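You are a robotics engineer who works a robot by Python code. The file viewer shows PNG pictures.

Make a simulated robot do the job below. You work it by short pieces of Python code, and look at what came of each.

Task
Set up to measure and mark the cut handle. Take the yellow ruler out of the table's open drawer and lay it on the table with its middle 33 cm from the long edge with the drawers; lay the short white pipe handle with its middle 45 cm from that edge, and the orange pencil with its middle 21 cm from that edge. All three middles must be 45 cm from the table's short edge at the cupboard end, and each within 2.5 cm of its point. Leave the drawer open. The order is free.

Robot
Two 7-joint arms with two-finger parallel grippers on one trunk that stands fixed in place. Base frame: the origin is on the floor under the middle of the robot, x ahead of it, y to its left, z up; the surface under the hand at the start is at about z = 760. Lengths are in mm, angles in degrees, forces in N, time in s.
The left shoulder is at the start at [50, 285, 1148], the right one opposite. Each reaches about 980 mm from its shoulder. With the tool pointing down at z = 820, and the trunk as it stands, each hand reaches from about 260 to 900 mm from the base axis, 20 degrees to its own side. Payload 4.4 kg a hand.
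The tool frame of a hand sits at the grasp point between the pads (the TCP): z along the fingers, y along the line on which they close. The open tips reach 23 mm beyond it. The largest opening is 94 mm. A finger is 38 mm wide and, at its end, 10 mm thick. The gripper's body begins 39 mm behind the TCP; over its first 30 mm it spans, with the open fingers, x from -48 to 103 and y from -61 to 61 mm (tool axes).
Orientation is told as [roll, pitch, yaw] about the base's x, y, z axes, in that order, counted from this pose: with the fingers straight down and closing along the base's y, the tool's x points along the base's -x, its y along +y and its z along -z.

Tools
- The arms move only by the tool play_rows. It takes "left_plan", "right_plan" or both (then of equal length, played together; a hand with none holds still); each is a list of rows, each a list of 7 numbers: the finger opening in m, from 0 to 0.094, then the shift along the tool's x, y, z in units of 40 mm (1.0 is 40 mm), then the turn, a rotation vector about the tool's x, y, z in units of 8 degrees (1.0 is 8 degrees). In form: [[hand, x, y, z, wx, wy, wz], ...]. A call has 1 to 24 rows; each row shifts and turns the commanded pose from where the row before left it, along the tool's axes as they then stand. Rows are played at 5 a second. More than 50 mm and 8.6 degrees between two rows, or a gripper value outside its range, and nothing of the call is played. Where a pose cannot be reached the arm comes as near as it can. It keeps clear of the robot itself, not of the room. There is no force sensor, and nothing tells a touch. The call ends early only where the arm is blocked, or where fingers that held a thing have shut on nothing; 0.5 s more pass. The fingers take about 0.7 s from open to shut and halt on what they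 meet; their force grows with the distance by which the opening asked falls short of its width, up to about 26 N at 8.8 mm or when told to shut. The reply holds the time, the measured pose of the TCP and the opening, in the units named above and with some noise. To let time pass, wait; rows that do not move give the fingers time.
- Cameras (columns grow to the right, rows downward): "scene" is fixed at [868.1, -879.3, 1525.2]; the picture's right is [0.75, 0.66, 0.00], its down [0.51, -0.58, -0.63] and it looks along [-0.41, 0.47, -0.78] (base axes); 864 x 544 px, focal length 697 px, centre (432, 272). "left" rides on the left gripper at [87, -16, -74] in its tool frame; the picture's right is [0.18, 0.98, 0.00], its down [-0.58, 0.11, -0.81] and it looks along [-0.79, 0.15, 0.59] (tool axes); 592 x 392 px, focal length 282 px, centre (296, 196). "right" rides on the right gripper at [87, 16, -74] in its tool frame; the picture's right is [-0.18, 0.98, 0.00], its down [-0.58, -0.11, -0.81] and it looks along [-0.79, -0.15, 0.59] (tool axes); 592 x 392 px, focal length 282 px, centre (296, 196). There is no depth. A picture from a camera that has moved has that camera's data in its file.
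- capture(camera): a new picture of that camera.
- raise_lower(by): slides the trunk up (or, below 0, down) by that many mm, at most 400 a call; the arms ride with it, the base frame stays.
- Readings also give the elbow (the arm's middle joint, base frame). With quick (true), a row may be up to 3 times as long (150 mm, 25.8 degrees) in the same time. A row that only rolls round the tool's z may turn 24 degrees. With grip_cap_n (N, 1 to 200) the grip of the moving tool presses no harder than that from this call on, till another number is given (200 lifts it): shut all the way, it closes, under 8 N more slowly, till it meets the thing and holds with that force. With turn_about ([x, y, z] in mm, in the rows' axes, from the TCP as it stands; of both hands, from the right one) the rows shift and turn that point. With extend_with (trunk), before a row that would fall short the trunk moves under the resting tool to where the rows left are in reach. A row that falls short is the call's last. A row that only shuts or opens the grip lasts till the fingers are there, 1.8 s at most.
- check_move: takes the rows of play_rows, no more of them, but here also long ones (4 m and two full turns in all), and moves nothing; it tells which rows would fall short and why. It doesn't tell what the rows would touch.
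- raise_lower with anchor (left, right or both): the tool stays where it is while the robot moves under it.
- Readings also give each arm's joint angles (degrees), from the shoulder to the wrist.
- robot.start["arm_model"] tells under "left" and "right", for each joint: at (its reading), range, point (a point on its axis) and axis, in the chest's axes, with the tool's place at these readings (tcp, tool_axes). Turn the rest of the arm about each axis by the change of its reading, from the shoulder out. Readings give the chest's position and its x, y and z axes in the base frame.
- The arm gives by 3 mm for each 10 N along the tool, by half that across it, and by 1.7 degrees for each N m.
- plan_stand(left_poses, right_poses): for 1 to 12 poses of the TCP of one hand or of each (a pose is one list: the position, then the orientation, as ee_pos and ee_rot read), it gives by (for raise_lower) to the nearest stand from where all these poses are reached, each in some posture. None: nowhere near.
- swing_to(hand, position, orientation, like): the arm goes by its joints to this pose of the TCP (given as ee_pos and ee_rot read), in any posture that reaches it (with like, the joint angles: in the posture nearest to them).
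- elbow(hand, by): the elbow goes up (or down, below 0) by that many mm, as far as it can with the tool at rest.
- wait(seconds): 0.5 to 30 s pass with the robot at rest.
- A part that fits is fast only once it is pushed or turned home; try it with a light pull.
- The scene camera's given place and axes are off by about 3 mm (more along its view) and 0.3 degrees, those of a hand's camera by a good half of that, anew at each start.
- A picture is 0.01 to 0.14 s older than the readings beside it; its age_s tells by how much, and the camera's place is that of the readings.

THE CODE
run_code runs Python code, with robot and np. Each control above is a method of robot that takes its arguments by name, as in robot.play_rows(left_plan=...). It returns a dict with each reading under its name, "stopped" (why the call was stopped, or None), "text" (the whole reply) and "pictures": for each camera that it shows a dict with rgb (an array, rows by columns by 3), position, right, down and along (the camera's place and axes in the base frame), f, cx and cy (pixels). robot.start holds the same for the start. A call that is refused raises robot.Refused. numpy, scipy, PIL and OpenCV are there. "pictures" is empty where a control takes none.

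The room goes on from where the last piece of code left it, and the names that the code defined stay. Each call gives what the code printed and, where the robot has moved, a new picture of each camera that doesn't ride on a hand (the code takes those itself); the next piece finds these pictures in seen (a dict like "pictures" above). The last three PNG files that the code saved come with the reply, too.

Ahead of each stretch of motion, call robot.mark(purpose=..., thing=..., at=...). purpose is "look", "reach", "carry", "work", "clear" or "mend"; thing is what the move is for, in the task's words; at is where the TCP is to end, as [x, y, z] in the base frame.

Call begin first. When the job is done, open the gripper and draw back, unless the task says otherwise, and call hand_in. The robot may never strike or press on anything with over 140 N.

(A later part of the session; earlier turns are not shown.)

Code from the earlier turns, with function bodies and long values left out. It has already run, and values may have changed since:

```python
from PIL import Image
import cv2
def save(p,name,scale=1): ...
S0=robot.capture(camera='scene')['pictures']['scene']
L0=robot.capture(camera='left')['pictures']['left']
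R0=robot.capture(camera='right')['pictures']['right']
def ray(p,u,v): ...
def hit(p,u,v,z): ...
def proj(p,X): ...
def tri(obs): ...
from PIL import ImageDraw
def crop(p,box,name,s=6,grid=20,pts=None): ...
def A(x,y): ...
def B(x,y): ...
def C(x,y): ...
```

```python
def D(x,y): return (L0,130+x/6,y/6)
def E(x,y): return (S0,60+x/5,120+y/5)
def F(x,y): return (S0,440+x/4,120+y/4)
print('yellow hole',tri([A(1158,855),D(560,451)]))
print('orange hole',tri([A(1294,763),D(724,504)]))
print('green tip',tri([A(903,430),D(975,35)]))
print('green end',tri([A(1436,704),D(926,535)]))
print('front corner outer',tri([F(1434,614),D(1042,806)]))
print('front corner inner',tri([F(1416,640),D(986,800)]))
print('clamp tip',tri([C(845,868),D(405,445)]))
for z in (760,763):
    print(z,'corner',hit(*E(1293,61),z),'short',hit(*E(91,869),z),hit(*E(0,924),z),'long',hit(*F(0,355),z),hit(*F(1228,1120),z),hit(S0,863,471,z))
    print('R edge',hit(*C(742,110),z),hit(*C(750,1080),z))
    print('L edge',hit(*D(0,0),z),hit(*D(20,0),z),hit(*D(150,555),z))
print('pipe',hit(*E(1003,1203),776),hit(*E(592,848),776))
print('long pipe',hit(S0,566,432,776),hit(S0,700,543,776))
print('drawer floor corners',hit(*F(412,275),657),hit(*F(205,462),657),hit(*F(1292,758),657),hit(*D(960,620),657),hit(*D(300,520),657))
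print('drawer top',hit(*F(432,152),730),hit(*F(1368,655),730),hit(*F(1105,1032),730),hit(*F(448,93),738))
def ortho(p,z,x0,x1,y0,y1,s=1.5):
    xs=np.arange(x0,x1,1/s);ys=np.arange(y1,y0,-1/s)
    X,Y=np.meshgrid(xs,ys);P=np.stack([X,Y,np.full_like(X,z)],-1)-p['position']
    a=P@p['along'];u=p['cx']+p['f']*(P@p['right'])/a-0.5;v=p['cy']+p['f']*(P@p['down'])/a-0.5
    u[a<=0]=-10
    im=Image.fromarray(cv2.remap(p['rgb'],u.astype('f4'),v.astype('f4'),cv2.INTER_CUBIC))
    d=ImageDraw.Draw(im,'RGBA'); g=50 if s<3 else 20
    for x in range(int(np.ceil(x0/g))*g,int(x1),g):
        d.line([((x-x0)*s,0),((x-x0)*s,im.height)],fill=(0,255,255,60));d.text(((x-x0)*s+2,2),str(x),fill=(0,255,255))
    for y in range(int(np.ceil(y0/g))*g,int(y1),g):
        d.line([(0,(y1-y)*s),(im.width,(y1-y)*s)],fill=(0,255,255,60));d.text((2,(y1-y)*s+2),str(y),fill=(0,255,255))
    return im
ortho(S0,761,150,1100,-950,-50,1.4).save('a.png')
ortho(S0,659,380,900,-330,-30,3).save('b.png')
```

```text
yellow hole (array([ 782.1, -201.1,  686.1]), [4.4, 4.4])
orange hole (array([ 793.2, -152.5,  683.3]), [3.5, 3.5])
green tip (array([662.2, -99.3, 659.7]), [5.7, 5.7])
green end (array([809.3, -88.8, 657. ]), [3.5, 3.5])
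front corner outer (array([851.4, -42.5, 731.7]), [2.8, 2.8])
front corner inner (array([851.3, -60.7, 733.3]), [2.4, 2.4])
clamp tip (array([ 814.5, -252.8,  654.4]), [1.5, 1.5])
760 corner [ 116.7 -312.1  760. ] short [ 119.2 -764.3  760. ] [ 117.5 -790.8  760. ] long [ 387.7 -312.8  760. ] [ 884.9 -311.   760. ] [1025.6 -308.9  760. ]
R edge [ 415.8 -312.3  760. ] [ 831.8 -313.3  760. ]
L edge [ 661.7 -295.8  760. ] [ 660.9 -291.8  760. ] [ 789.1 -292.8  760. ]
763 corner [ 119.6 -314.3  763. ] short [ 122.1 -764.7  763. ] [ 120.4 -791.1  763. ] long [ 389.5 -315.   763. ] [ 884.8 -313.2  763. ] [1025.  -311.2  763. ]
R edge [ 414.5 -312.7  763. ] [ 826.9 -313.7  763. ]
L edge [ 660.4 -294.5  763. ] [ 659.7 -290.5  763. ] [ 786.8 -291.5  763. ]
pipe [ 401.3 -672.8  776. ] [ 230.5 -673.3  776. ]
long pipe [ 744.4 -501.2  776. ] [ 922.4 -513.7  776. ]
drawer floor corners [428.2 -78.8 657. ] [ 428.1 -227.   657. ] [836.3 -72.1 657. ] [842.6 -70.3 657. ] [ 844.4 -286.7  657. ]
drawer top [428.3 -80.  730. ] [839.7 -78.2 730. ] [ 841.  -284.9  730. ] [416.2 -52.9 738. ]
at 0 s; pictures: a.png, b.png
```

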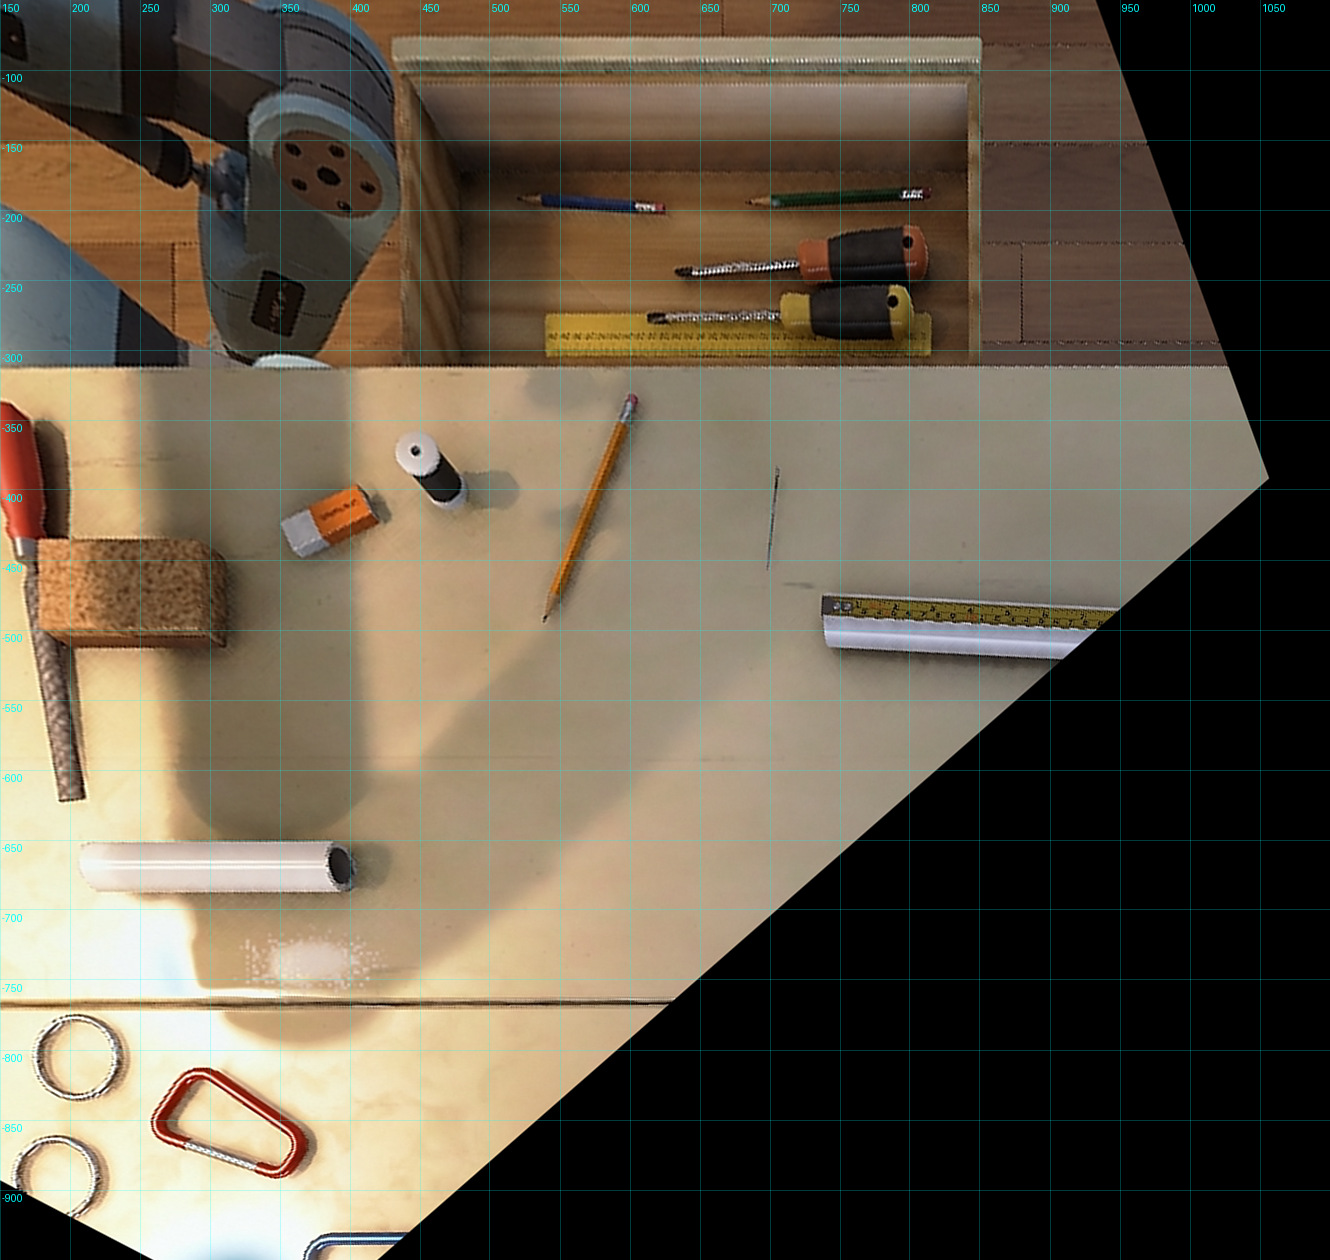

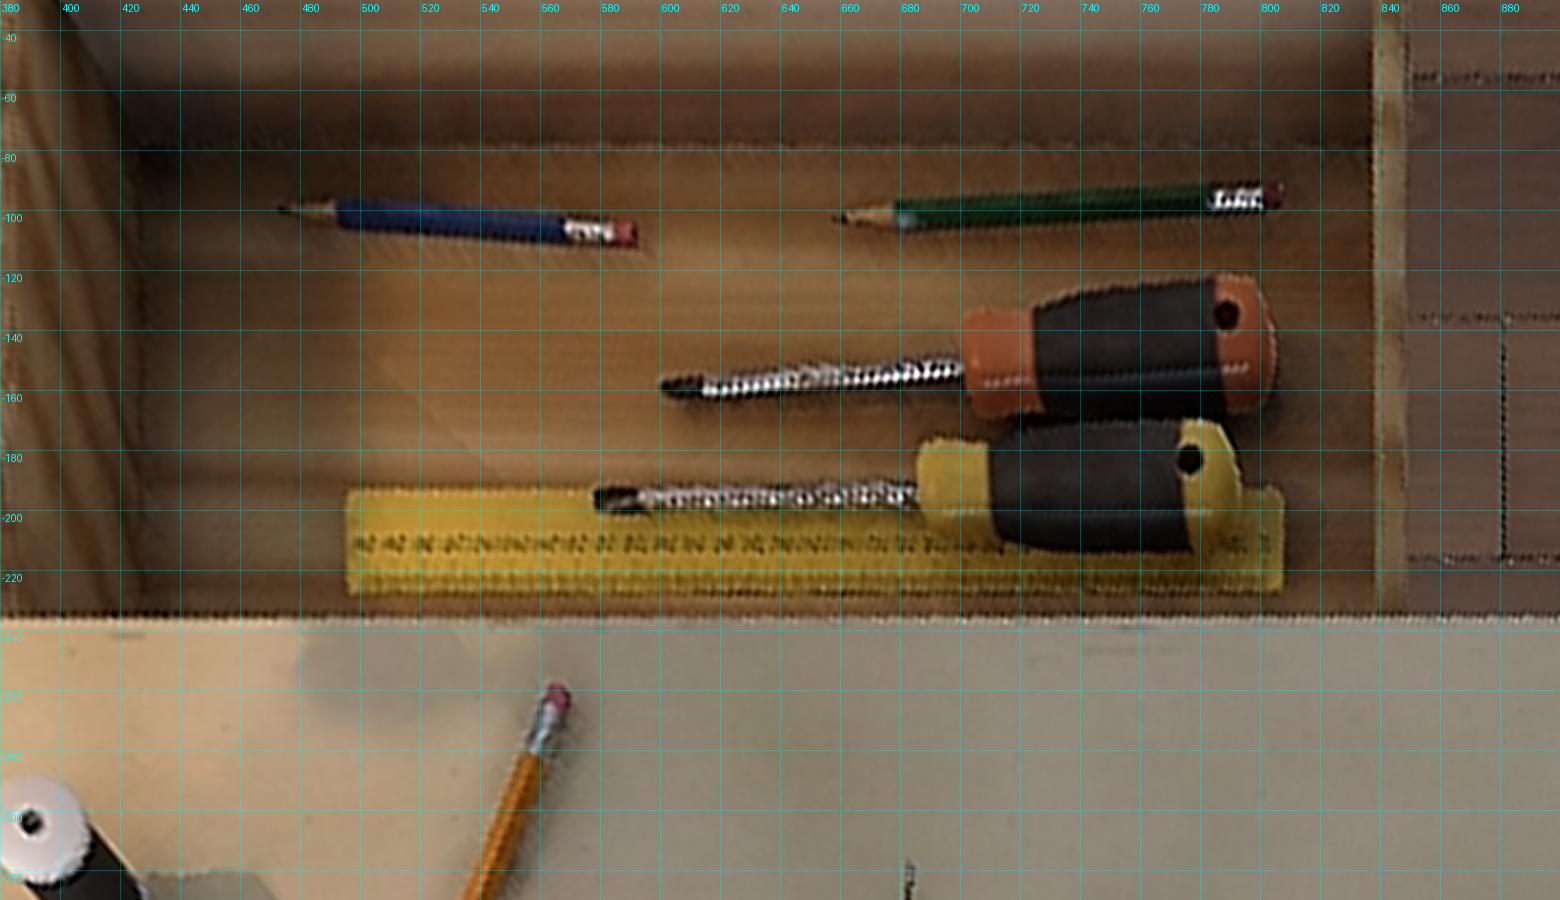

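```python
from scipy.spatial.transform import Rotation as Rot, Slerp
RD=np.diag([-1.,1,-1])
def RM(rpy): return Rot.from_euler('xyz',rpy,degrees=True).as_matrix()@RD
def row(p0,r0,p1,r1,g):
    R_=RM(r0); d=R_.T@(np.array(p1,float)-np.array(p0,float))/40
    w=Rot.from_matrix(R_.T@RM(r1)).as_rotvec(degrees=True)/8
    return [g/1000,*map(float,d),*map(float,w)]
print('cupboard',hit(S0,187,125,0),hit(S0,0,232,0))
st=robot.start
for p,r in [([665,-205,687],[0,0,0]),([665,-205,687],[0,-10,0]),([695,-205,690],[0,-12,0]),([695,-205,690],[-10,-12,0]),([725,-205,690],[0,-15,0]),([665,-205,687],[-12,-12,0])]:
    print(p,r,'tool z',RM(r)[:,2].round(2).tolist())
    print('  ',robot.check_move(left_plan=[row(st['left_ee_pos'],st['left_ee_rot'],p,r,40)])['text'])
    print('  ',robot.plan_stand(left_poses=[p+r])['text'])
print(robot.check_move(right_plan=[row(st['right_ee_pos'],st['right_ee_rot'],[651,-210,681],[0,0,0],40)]))
ortho(R0,761,350,1100,-1000,-250,1.4).save('a.png')
ortho(L0,659,600,900,-350,-30,3).save('b.png')
ortho(R0,659,380,900,-330,-30,3).save('c.png')
```

```text
cupboard [-993.1  -17.5    0. ] [-1004.   -678.3     0. ]
[665, -205, 687] [0, 0, 0] tool z [0.0, 0.0, -1.0]
   left hand would fall short: row 1 (row 1: joint 2 at its end (1 is at the shoulder); short by 56.0 mm and 0.0 degrees; the last pose is in reach with the trunk moved by -150.0 mm; with extend_with the robot looks for a place from which the rows are in reach)
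   by: None
[665, -205, 687] [0, -10, 0] tool z [0.17, 0.0, -0.98]
   left hand would fall short: row 1 (row 1: the arm would meet the robot's body; short by 29.0 mm and 1.0 degrees; the last pose is in reach with the trunk moved by -100.0 mm; with extend_with the robot looks for a place from which the rows are in reach)
   by: -200.0
[695, -205, 690] [0, -12, 0] tool z [0.21, 0.0, -0.98]
   left hand would fall short: row 1 (row 1: joint 2 at its end (1 is at the shoulder); short by 52.0 mm and 1.0 degrees; the last pose is in reach with the trunk moved by -150.0 mm; with extend_with the robot looks for a place from which the rows are in reach)
   by: None
[695, -205, 690] [-10, -12, 0] tool z [0.2, -0.17, -0.96]
   left hand would fall short: row 1 (row 1: joint 2 at its end (1 is at the shoulder); short by 22.0 mm and 1.0 degrees; the last pose is in reach with the trunk moved by -50.0 mm; with extend_with the robot looks for a place from which the rows are in reach)
   by: -200.0
[725, -205, 690] [0, -15, 0] tool z [0.26, 0.0, -0.97]
   left hand would fall short: row 1 (row 1: joint 2 at its end (1 is at the shoulder); short by 74.0 mm and 3.0 degrees; no clear posture reaches the last pose from here; with extend_with the robot looks for a place from which the rows are in reach)
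   by: None
[665, -205, 687] [-12, -12, 0] tool z [0.2, -0.21, -0.96]
   every row is in reach
   by: -200.0
{'stopped': None, 'text': 'every row is in reach', 'every row is in reach': '', 'pictures': {}}
at 0 s; pictures: scene, a.png, b.png, c.png
```

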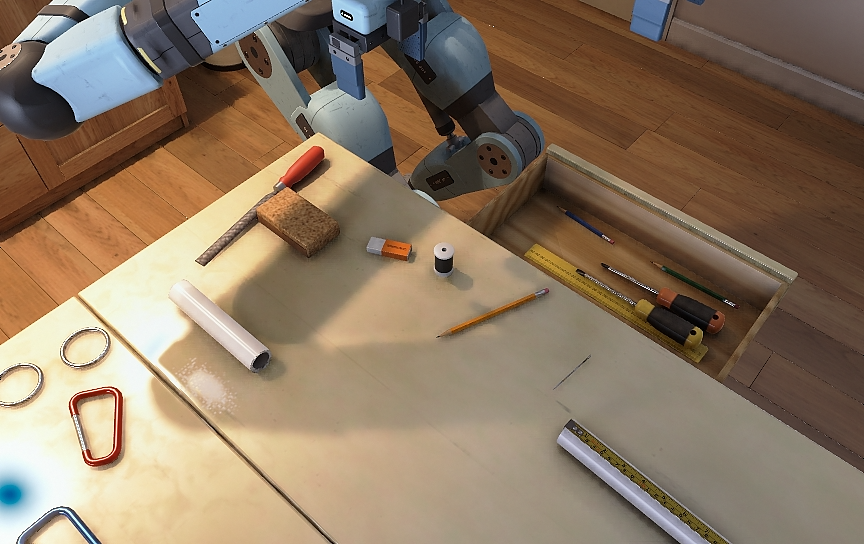

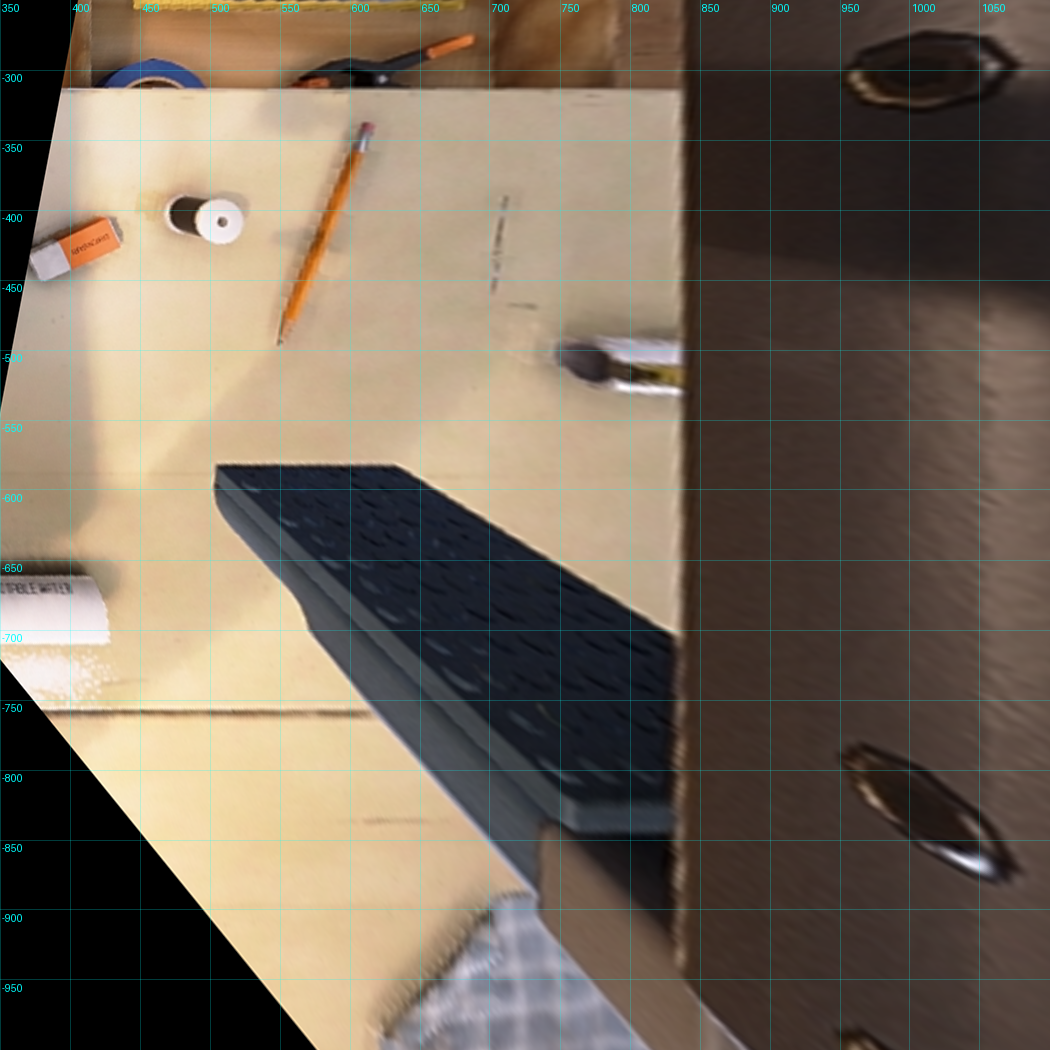

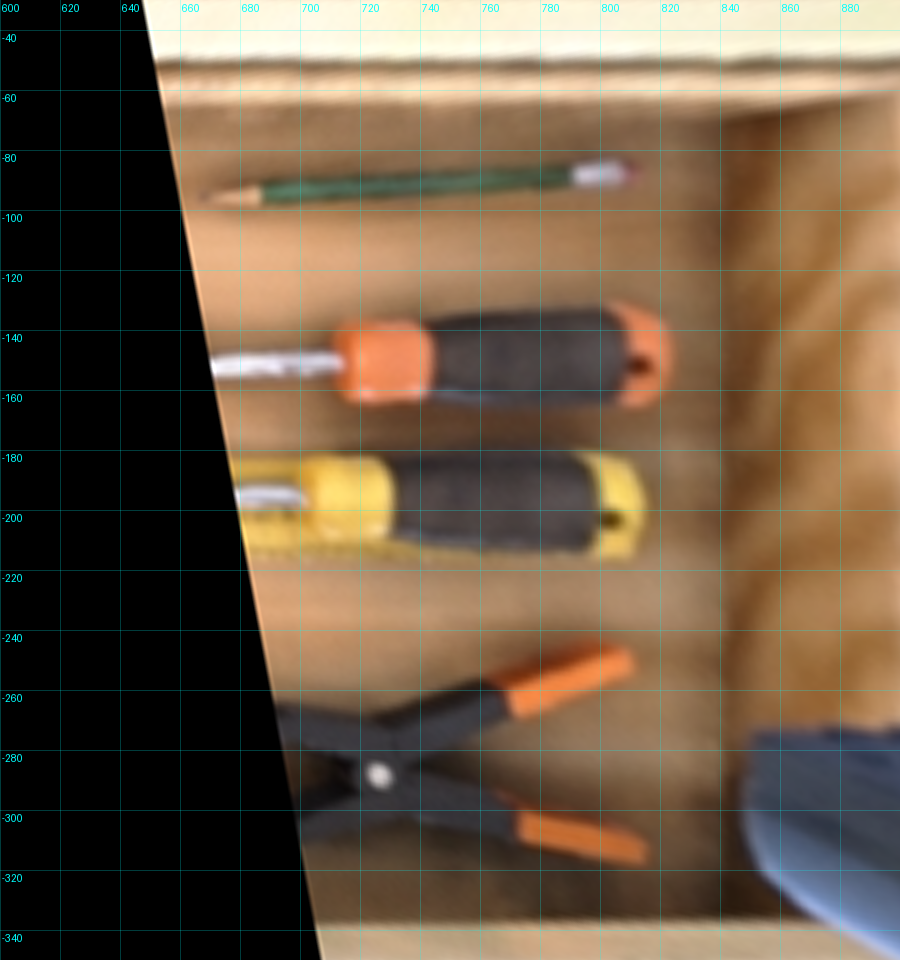

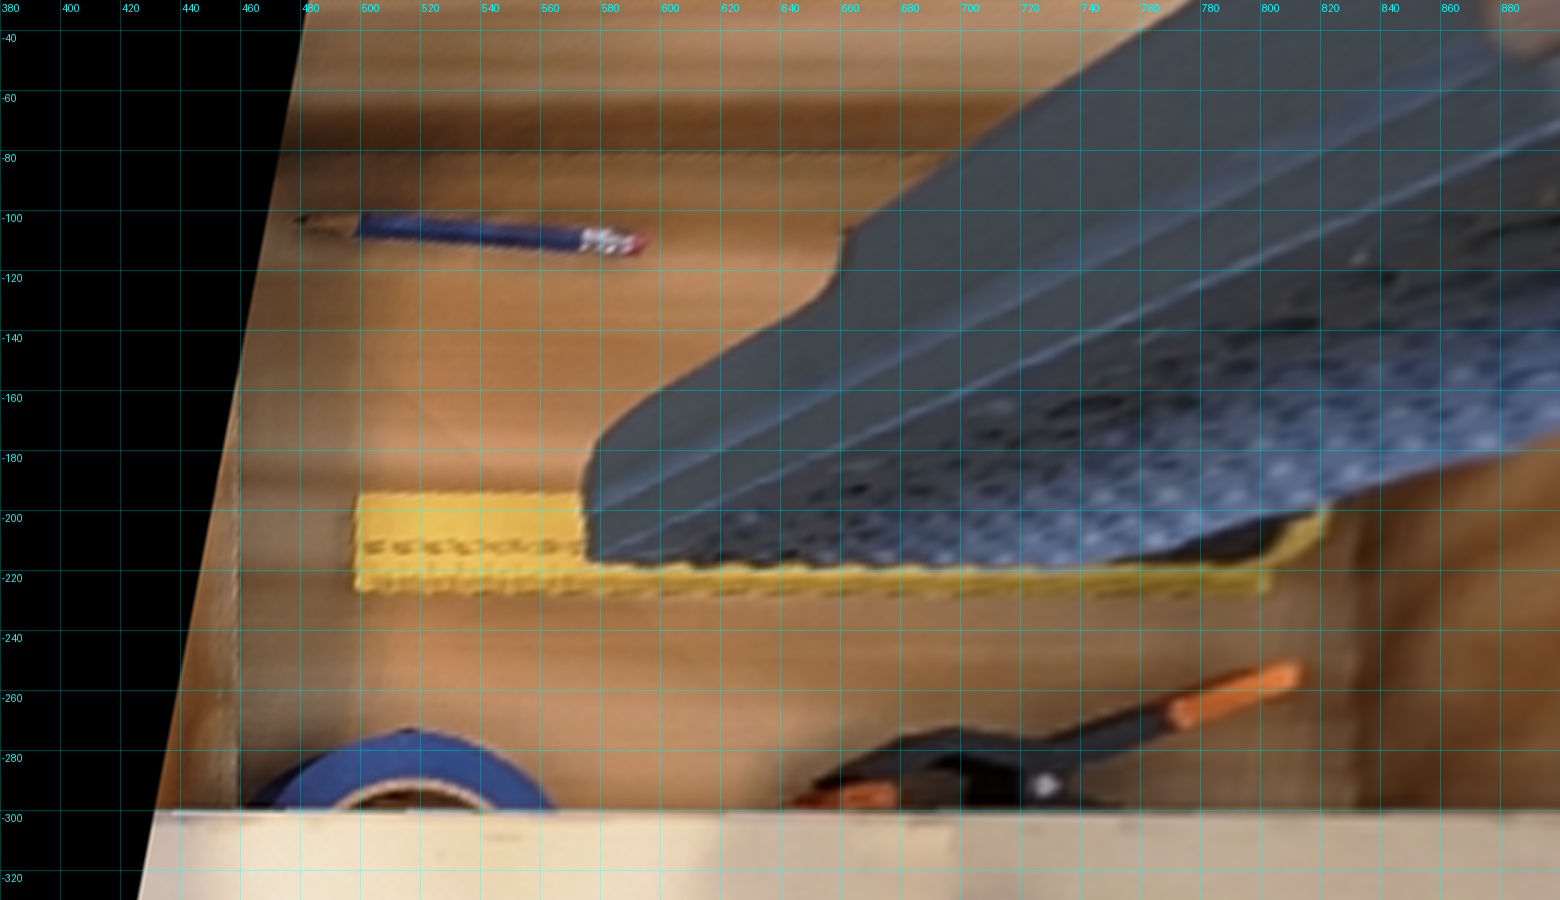

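```python
cmd={'left':dict(p=np.array([579.9,-107.8,1079.4]),R=RM([0,0,0]),g=94.),'right':dict(p=np.array([352.2,-370.7,1032.0]),R=RM([0,0,0]),g=94.)}
def make(hand,wps,vmax=42.,wmax=8.0,acc=14.,vend=5.,blend=40.,nmin=0,start=None):
    """wps: list of (pos,rpy,grip). Rounded corners, eased speed. returns list of (p,R,g)"""
    c=start or cmd[hand]
    P=[c['p']]+[np.array(w[0],float) for w in wps]; Rs=[c['R']]+[RM(w[1]) for w in wps]; G=[c['g']]+[w[2] for w in wps]
    n=len(wps); L=[max(np.linalg.norm(P[i+1]-P[i]),1e-3) for i in range(n)]
    sl=Slerp(np.arange(n+1),Rot.from_matrix(np.array(Rs)))
    ts=np.linspace(0,n,400*n+1)
    def pos(t):
        i=min(int(t),n-1);f=t-i;p=P[i]+(P[i+1]-P[i])*f
        k=int(round(t))
        if 0<k<n:
            a=min(blend/L[k-1],0.5);b=min(blend/L[k],0.5)
            if k-a<t<k+b:
                u=0.5*(t-(k-a))/a if t<k else 0.5+0.5*(t-k)/b
                p0=P[k]+(P[k-1]-P[k])*a;p2=P[k]+(P[k+1]-P[k])*b
                p=(1-u)**2*p0+2*u*(1-u)*P[k]+u*u*p2
        return p
    pp=np.array([pos(t) for t in ts]); rr=sl(ts)
    dl=np.linalg.norm(np.diff(pp,axis=0),axis=1); da=np.degrees((rr[:-1].inv()*rr[1:]).magnitude())
    ds=np.maximum(np.maximum(dl,da*vmax/wmax),1e-6); s=np.r_[0,np.cumsum(ds)]; sm=(s[1:]+s[:-1])/2
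    v=np.minimum(vmax,np.minimum(np.sqrt(2*acc*sm+1),np.sqrt(2*acc*0.6*(s[-1]-sm)+1)))
    T=np.r_[0,np.cumsum(ds/v)]; N=max(int(np.ceil(T[-1])),nmin,1)
    tt=np.interp(np.linspace(0,T[-1],N+1)[1:],T,ts)
    return [(pos(t),sl(t).as_matrix(),float(np.interp(t,np.arange(n+1),G))) for t in tt]
def rows_of(hand,seq,start=None):
    c=start or cmd[hand];p,R_=c['p'],c['R'];out=[]
    for q,Q,g in seq:
        out.append([round(min(g,94)/1000,5),*map(float,R_.T@(q-p)/40),*map(float,Rot.from_matrix(R_.T@Q).as_rotvec(degrees=True)/8)]);p,R_=q,Q
    return out
last=None
def show(r,hands):
    print('t',r.get('clock'),'stopped',r['stopped'],'chest',r.get('chest position'))
    for h in hands: print(h,'cmd',cmd[h]['p'],'meas',r[h+'_ee_pos'],r[h+'_ee_rot'],'grip',r[h+'_grip_width'],'elbow',r[h+'_elbow'],'q',r[h+'_joint angles'])
def play(left=None,right=None,**kw):
    global last
    seqs={h:s for h,s in(('left',left),('right',right)) if s}
    N=max(len(s) for s in seqs.values()); assert N<=24,N
    for h in seqs: seqs[h]=seqs[h]+[seqs[h][-1]]*(N-len(seqs[h]))
    r=robot.play_rows(**{h+'_plan':rows_of(h,s) for h,s in seqs.items()},**kw)
    for h,s in seqs.items(): cmd[h]=dict(p=s[-1][0].copy(),R=s[-1][1],g=s[-1][2])
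    last=r;show(r,seqs)
    if r['stopped']: print(r['text'])
    return r
def check(left=None,right=None):
    return robot.check_move(**{h+'_plan':rows_of(h,s) for h,s in(('left',left),('right',right)) if s})['text']
def W(p,r,g): return (np.array(p,float),RM(r),g)
def cap(c): return robot.capture(camera=c)['pictures'][c]
route=[W([573,-416,860],[0,0,-112],30),W([573,-416,784],[0,0,-112],30),W([573,-416,820],[0,0,-112],30),W([568,-522,820],[0,0,-180],30),W([568,-522,784],[0,0,-180],30),W([568,-522,850],[0,0,-180],30),
W([316,-673,860],[0,0,-180],30),W([316,-673,790],[0,0,-180],30),W([316,-673,840],[0,0,-180],30),W([568,-765,840],[0,0,-180],30),W([568,-765,790],[0,0,-180],30),W([568,-765,880],[0,0,-180],30),
W([651,-210,880],[0,0,-180],30),W([651,-210,680],[0,0,-180],30),W([651,-210,870],[0,0,-180],30),W([568,-642,870],[0,0,-180],30),W([568,-642,783],[0,0,-180],30)]
print(check(right=route))
sq=make('right',[([573,-416,860],[0,0,-112],32)]);print(len(sq),check(right=sq))
print(np.array(rows_of('right',sq)).round(2).tolist())
```

```text
every row is in reach
18 every row is in reach
[[0.09, -0.08, -0.02, 0.07, 0.0, 0.0, 0.21], [0.09, -0.21, -0.04, 0.16, 0.0, 0.0, 0.53], [0.09, -0.34, -0.03, 0.26, 0.0, 0.0, 0.85], [0.08, -0.39, 0.01, 0.3, 0.0, 0.0, 0.98], [0.08, -0.39, 0.06, 0.3, 0.0, 0.0, 0.98], [0.07, -0.38, 0.11, 0.3, 0.0, 0.0, 0.98], [0.07, -0.36, 0.16, 0.3, 0.0, 0.0, 0.98], [0.07, -0.33, 0.21, 0.3, 0.0, 0.0, 0.98], [0.06, -0.3, 0.26, 0.3, 0.0, 0.0, 0.98], [0.06, -0.26, 0.29, 0.3, 0.0, 0.0, 0.98], [0.05, -0.22, 0.33, 0.3, 0.0, 0.0, 0.98], [0.05, -0.17, 0.35, 0.3, 0.0, 0.0, 0.98], [0.04, -0.12, 0.37, 0.3, 0.0, 0.0, 0.98], [0.04, -0.07, 0.36, 0.28, 0.0, 0.0, 0.9], [0.04, -0.02, 0.29, 0.22, 0.0, 0.0, 0.71], [0.03, 0.01, 0.21, 0.16, 0.0, 0.0, 0.52], [0.03, 0.02, 0.13, 0.1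, 0.0, 0.0, 0.33], [0.03, 0.01, 0.06, 0.04, 0.0, 0.0, 0.14]]
at 0 s; pictures: scene
```

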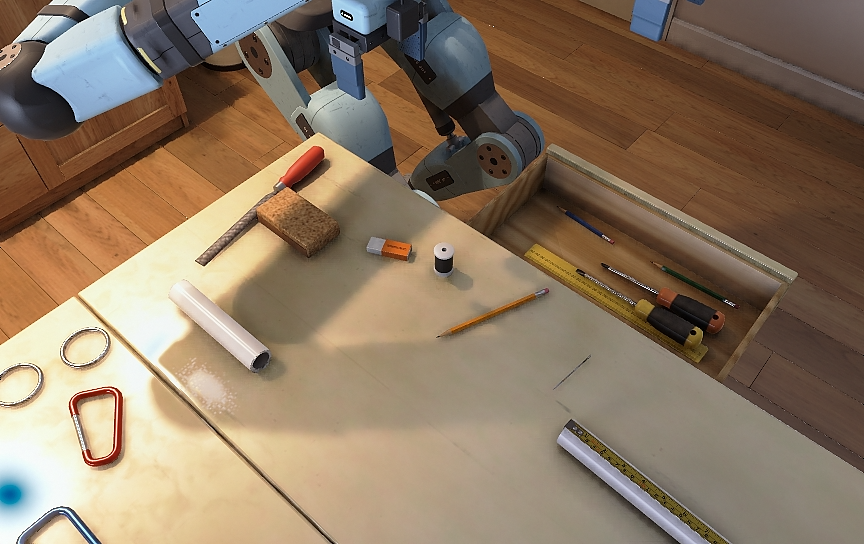

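```python
robot.mark(purpose='reach',thing='orange pencil',at=[573,-416,785])
play(right=sq)
R1=cap('right');S1=cap('scene');save(R1,'a.png',2)
print({k:v for k,v in R1.items() if k!='rgb'})
```

```text
t 4.0 stopped None chest [1.6, 0.2, 1149.6]
right cmd [ 573. -416.  860.] meas [573.0, -416.3, 859.6] [-0.2, 0.1, -112.0] grip 32.8 elbow [226.0, -611.5, 957.7] q [39.9, 53.2, -39.9, 100.8, -116.0, 100.4, -35.5]
{'position': array([ 620.7, -343.1,  936.7]), 'right': array([ 0.8, -0.5, -0. ]), 'down': array([-0.3, -0.5,  0.8]), 'along': array([-0.4, -0.7, -0.6]), 'f': 281.8, 'cx': 296.0, 'cy': 196.0, 'age_s': 0.029}
at 4 s; pictures: scene, a.png
```

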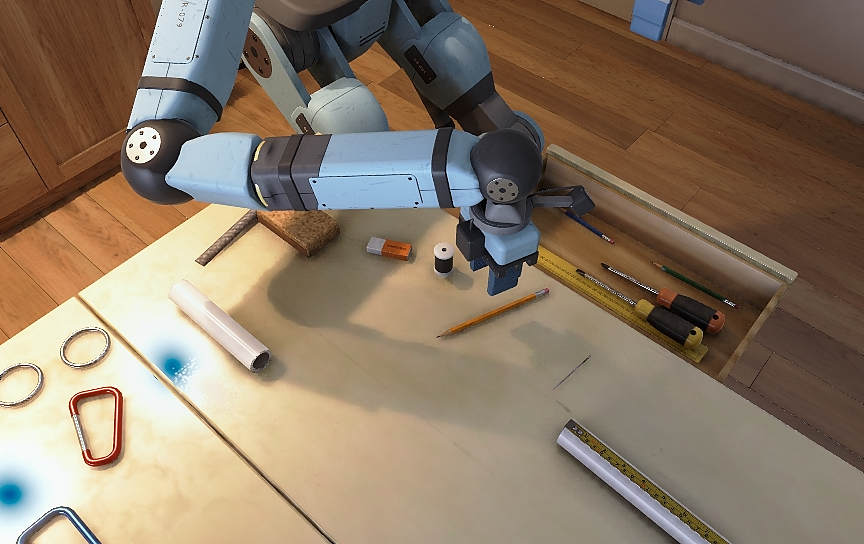

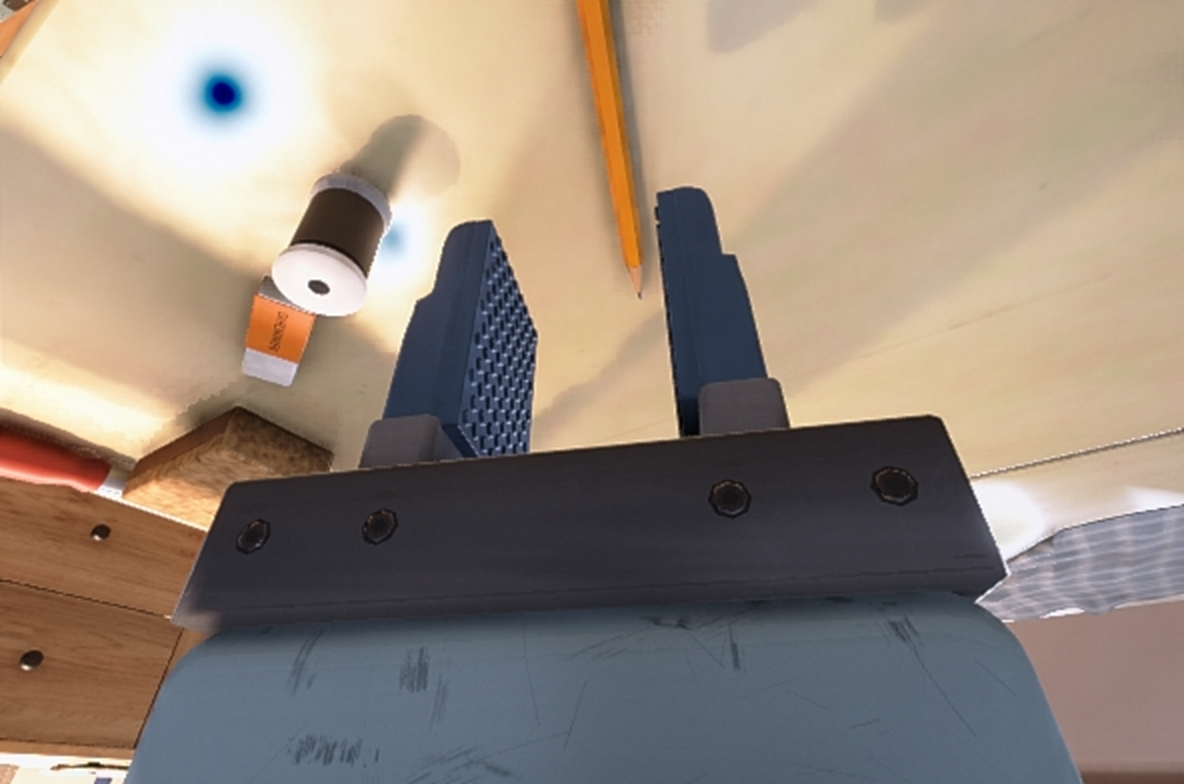

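```python
def toolpts(r,h,g):
    p=np.array(r[h+'_ee_pos']);R_=RM(r[h+'_ee_rot'])
    return [p+R_@np.array([sx*19,sy*g/2,23]) for sx in(1,-1) for sy in(1,-1)]
crop(R1,(110,0,400,200),'a.png',5,pts=toolpts(last,'right',32.8))
print('tip',tri([(R1,320,149),C(163,674)]),tri([(R1,320,149),B(481,688)]),tri([(R1,320,149),B(481,688),C(163,674)]))
print('spool',tri([(R1,159.5,143.5),C(406,523)]),tri([(R1,159.5,143.5),B(520,248)]))
ortho(R1,765,450,680,-540,-360,5).save('b.png')
```

```text
tip (array([ 546.8, -495.2,  763.5]), [0.0, 0.0]) (array([ 542.9, -496.3,  763.7]), [3.7, 3.7]) (array([ 544. , -495.4,  765.1]), [3.3, 4.4, 1.6])
spool (array([ 478.8, -401.8,  802.3]), [0.4, 0.4]) (array([ 472.7, -401.5,  801.5]), [3.8, 3.8])
at 4 s; pictures: a.png, b.png
```

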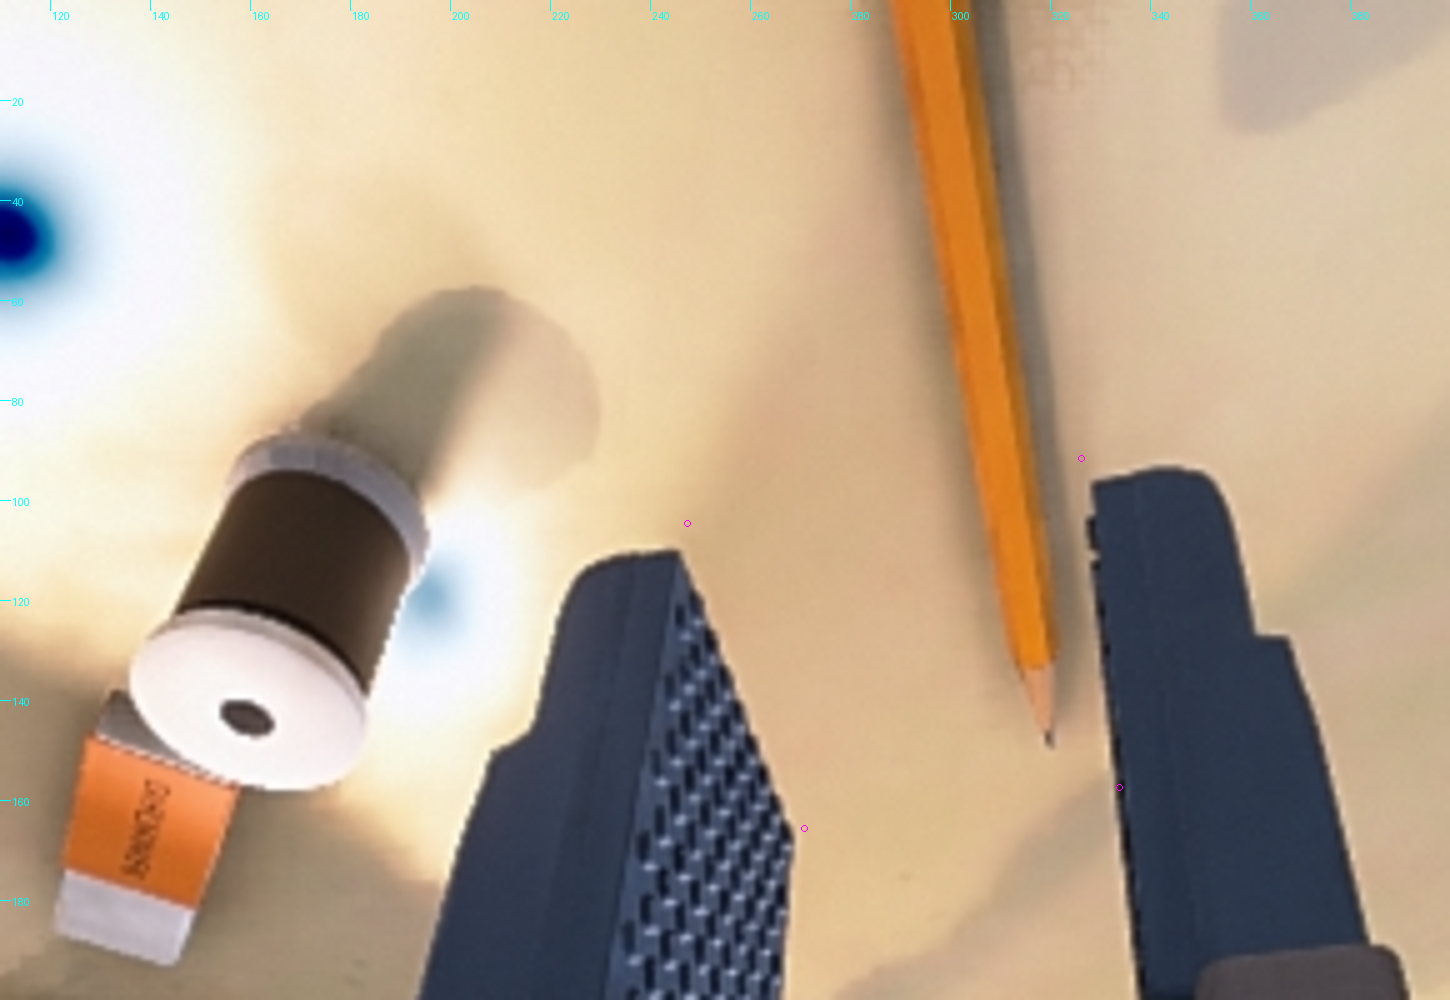

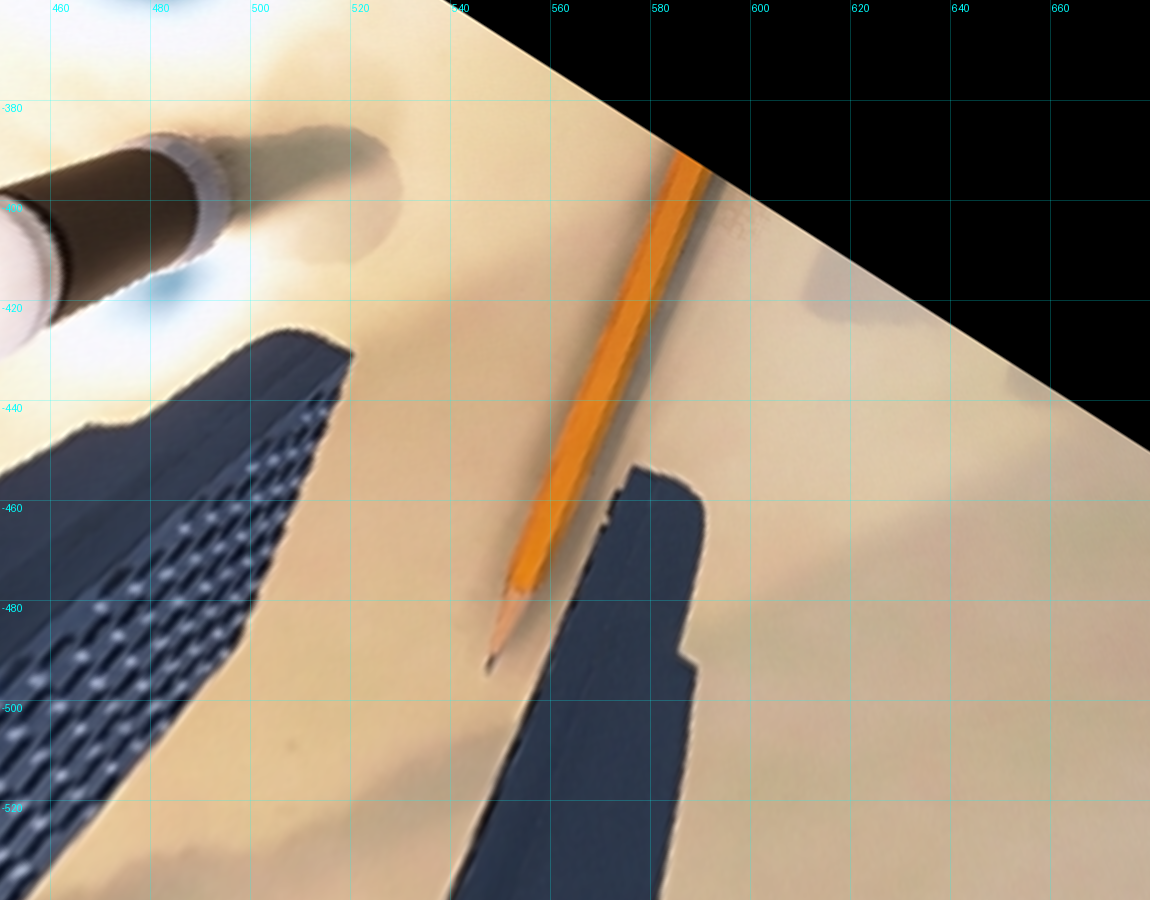

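```python
sq=make('right',[([579,-416.5,783.8],[0,0,-112],32)],vmax=30,acc=10)
play(right=sq)
R2=cap('right')
c=cmd['right'];play(right=[(c['p'],c['R'],0)],grip_cap_n=15)
R3=cap('right');save(R2,'a.png',2);save(R3,'b.png',2)
```

```text
t 5.7 stopped None chest [0.0, -0.1, 1147.2]
right cmd [ 579.  -416.5  783.8] meas [578.2, -416.9, 782.9] [-0.1, 0.1, -112.0] grip 32.8 elbow [223.6, -597.4, 931.7] q [35.5, 50.6, -41.9, 95.5, -120.8, 93.4, -38.2]
t 7.3 stopped None chest [-0.1, -0.0, 1147.2]
right cmd [ 579.  -416.5  783.8] meas [578.3, -416.8, 782.8] [-0.1, 0.1, -111.9] grip 7.3 elbow [223.6, -597.4, 931.7] q [35.5, 50.6, -42.0, 95.5, -120.8, 93.3, -38.2]
at 7 s; pictures: scene, a.png, b.png
```

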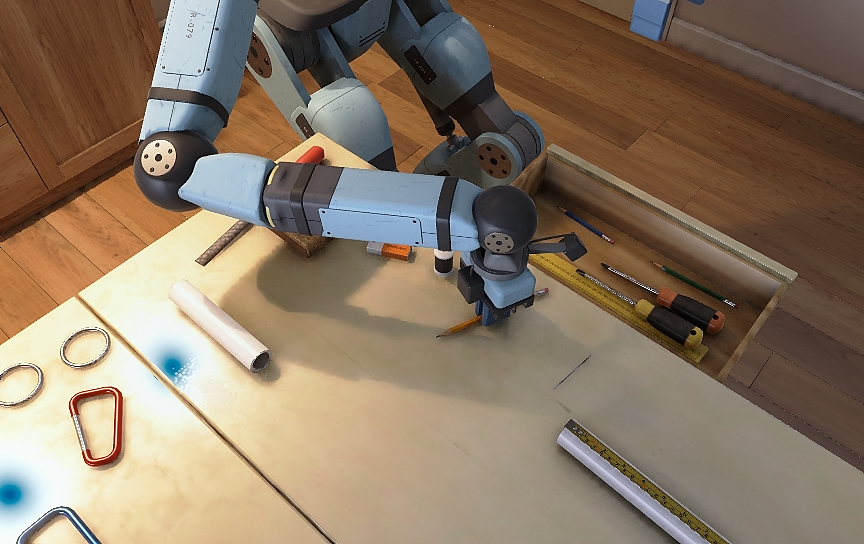

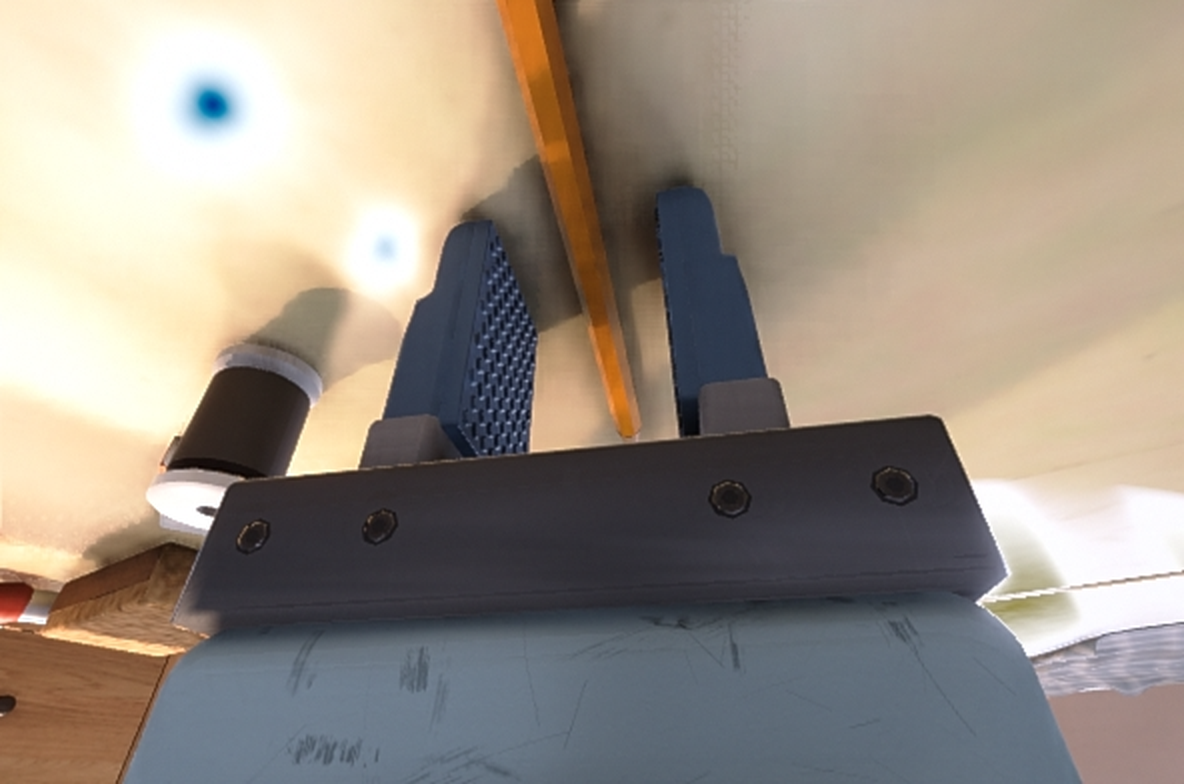

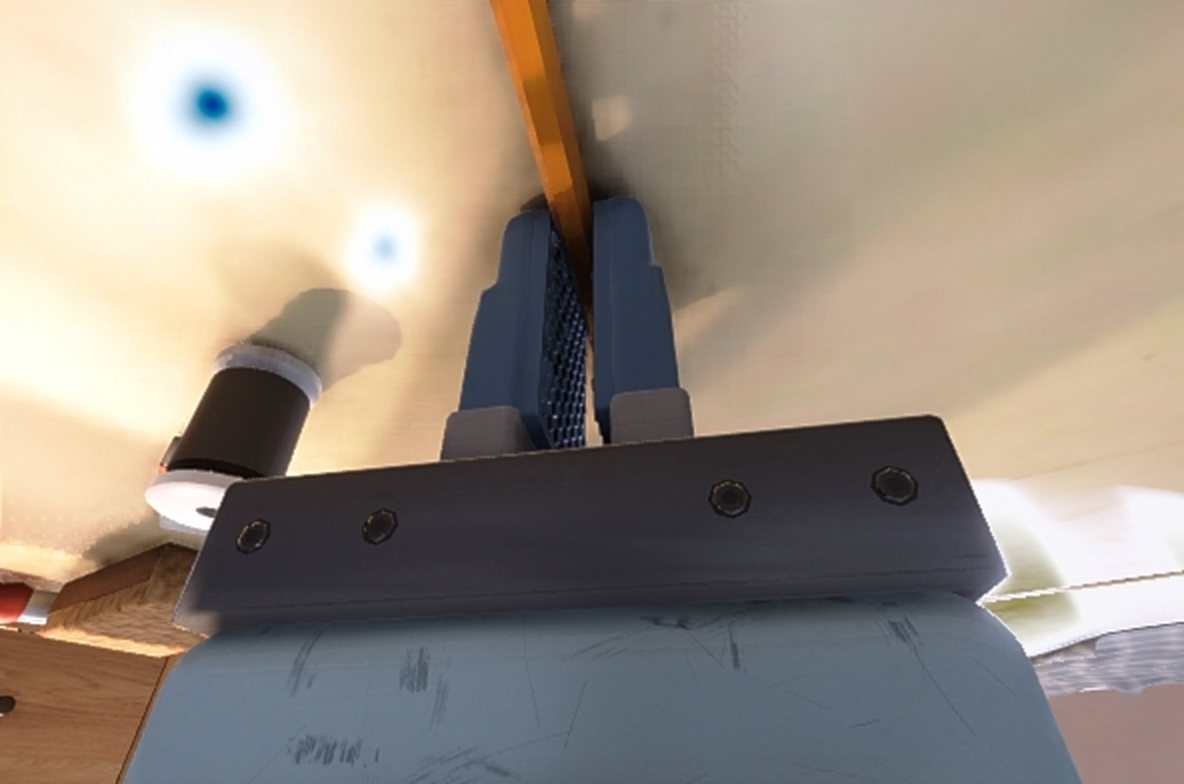

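```python
from scipy.optimize import least_squares
for p in (S0,S1): p['cam']='scene'
for p in (R0,R1,R2,R3): p['cam']='right'
L0['cam']='left'
def G(x,y): return (R1,110+x/5,y/5)
OBS={'ptip':([B(481,688),C(163,674),G(1050,747)],763.6),'pend':([B(1043,450),C(675,749)],763.6),
'spool':([B(520,248),C(406,523),G(247,717),(R2,104.3,255.5)],None),
'ntip':([B(1066,948),C(378,947),(L0,8.5,15.5)],760.5),'neye':([B(1254,775),C(555,942),(L0,75,33)],760.5),
'rc1':([A(144,392),C(987,197)],'r'),'rc2':([A(216,321),C(1097,180)],'r'),'rc3':([A(1188,1039),C(906,849)],'r'),
'btip':([A(343,97),C(1452,40)],None),'bend':([A(684,317),C(1296,415)],None),
'yh':([A(1158,855),D(560,451)],None),'oh':([A(1294,763),D(724,504)],None),'gtip':([A(903,430),D(975,35)],None),'gend':([A(1436,704),D(926,535)],None),
'fco':([F(1434,614),D(1042,806)],None),'rivet':([C(768,757),D(228,130)],None),
'er1':([B(227,197),C(243,94),(R1,122.5,172.5)],None),'er2':([B(209,253),C(170,154),(R1,149.3,181.3)],None)}
CI={'scene':0,'right':1,'left':2}
def corr(p,x):
    k=CI[p['cam']];d=x[6*k:6*k+6];M=np.stack([p['right'],p['down'],p['along']],1)
    M2=M@Rot.from_rotvec(d[3:],degrees=True).as_matrix()
    q=dict(p);q['position']=p['position']+M@d[:3];q['right'],q['down'],q['along']=M2.T
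    return q
def solve(verbose=True):
    names=list(OBS);X0=np.concatenate([tri(OBS[n][0])[0] for n in names])
    sig=np.r_[3,3,5,.3,.3,.3,1.7,1.7,2.5,.17,.17,.17,1.7,1.7,2.5,.17,.17,.17]
    def res(x,rep=False):
        out=list(x[:18]/sig);cache={}
        for i,n in enumerate(names):
            X=x[19+3*i:22+3*i];e=[]
            for p,u,v in OBS[n][0]:
                if id(p) not in cache: cache[id(p)]=corr(p,x)
                e+=list((proj(cache[id(p)],X)-[u,v])/0.6)
            z=OBS[n][1]
            if z is not None: e.append((X[2]-(x[18] if z=='r' else z))/0.7)
            if rep: print(n,X,np.array(e))
            out+=e
        return np.array(out)
    s=least_squares(res,np.r_[np.zeros(18),659,X0],loss='soft_l1')
    if verbose: res(s.x,True);print(s.x[:18].reshape(3,6).round(2).tolist(),s.x[18])
    return s.x,{n:s.x[19+3*i:22+3*i] for i,n in enumerate(names)}
XC,PT=solve()
Sc=corr(S0,XC)
print('corner',hit(Sc,*E(1293,61)[1:],760),'short',hit(Sc,*E(91,869)[1:],760),hit(Sc,*E(0,924)[1:],760),'long',hit(Sc,*F(0,355)[1:],760),hit(Sc,*F(1228,1120)[1:],760),hit(Sc,863,471,760))
print('seam',hit(Sc,333,543,760),'pipe',hit(Sc,*E(1003,1203)[1:],776.7),hit(Sc,*E(592,848)[1:],776.7))
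```

```text
ptip [ 547.3 -496.   763.7] [ 0.5  0.2 -1.1  0.3 -0.5 -0.2  0.1]
pend [ 611.9 -335.8  763.2] [-0.1 -0.5 -0.2  0.6 -0.5]
spool [ 478.3 -400.7  802.6] [-0.2 -0.   0.7 -0.4 -0.4 -0.6  0.6  0.6]
ntip [ 704.4 -458.2  760.5] [-0.4  0.2  0.7  0.6  0.1 -0.1  0.1]
neye [ 712.4 -385.   760.5] [ 0.1  0.2  2.3 -0.6 -0.7  0.2  0. ]
rc1 [ 502.3 -222.2  649.4] [ 0.2 -0.3 -0.3 -0.  -0.1]
rc2 [ 502.8 -189.2  649.7] [ 0.3  0.4 -0.  -0.4  0.3]
rc3 [ 814.7 -222.2  649.3] [ 0.1 -0.4 -0.5  0.2 -0.2]
btip [480.8 -96.8 651.7] [-0.2  0.2  0.2  0.1]
bend [ 599.7 -104.5  651. ] [-0.3  0.3  0.4  0.3]
yh [ 786.9 -204.6  681.6] [-0.1  0.   0.   0.1]
oh [ 798.6 -155.2  677.7] [-0.5  0.1  0.3  0.6]
gtip [666.4 -99.8 651.2] [ 0.5 -0.1 -0.2 -0.4]
gend [815.5 -90.  649.7] [-0.3  0.1  0.2  0.3]
fco [858.5 -43.  724.6] [ 0.2 -0.1 -0.2 -0.4]
rivet [ 718.2 -291.1  669. ] [-0.1  0.1  0.1 -0.1]
er1 [ 386.3 -419.3  771.3] [ 1.4 -0.3 -0.1 -0.5  0.4  0.2]
er2 [ 395.7 -439.5  771.2] [-0.7 -0.  -0.4  0.6 -0.4 -0.6]
[[1.36, 1.09, 2.92, -0.25, 0.29, 0.2], [0.56, 0.67, -3.18, -0.01, 0.07, -0.09], [-1.68, 0.18, -7.28, 0.02, -0.15, -0.06]] 649.4968218564442
corner [ 130.5 -313.1  760. ] short [ 129.5 -760.9  760. ] [ 127.6 -787.1  760. ] long [ 398.3 -314.5  760. ] [ 891.6 -314.1  760. ] [1031.7 -312.4  760. ]
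seam [ 632.5 -764.9  760. ] pipe [ 409.7 -671.7  776.7] [ 240.9 -671.4  776.7]
at 7 s; pictures: none, as the robot has not moved
```

```python
robot.mark(purpose='carry',thing='orange pencil',at=[579,-523.5,784])
sq=make('right',[([579,-420,822],[0,0,-116],0),([579,-521,822],[0,0,-179],0),([579,-523.5,783.8],[0,0,-180],0)],blend=25,acc=12)
print(len(sq));play(right=sq)
R4=cap('right');save(R4,'a.png',2)
```

```text
15
t 10.6 stopped None chest [-0.1, -0.3, 1147.3]
right cmd [ 579.  -523.5  783.8] meas [579.3, -523.0, 784.0] [0.0, 0.0, 179.9] grip 7.3 elbow [191.2, -614.7, 932.4] q [29.2, 53.8, -30.0, 88.7, -121.2, 93.5, 16.2]
at 11 s; pictures: scene, a.png
```

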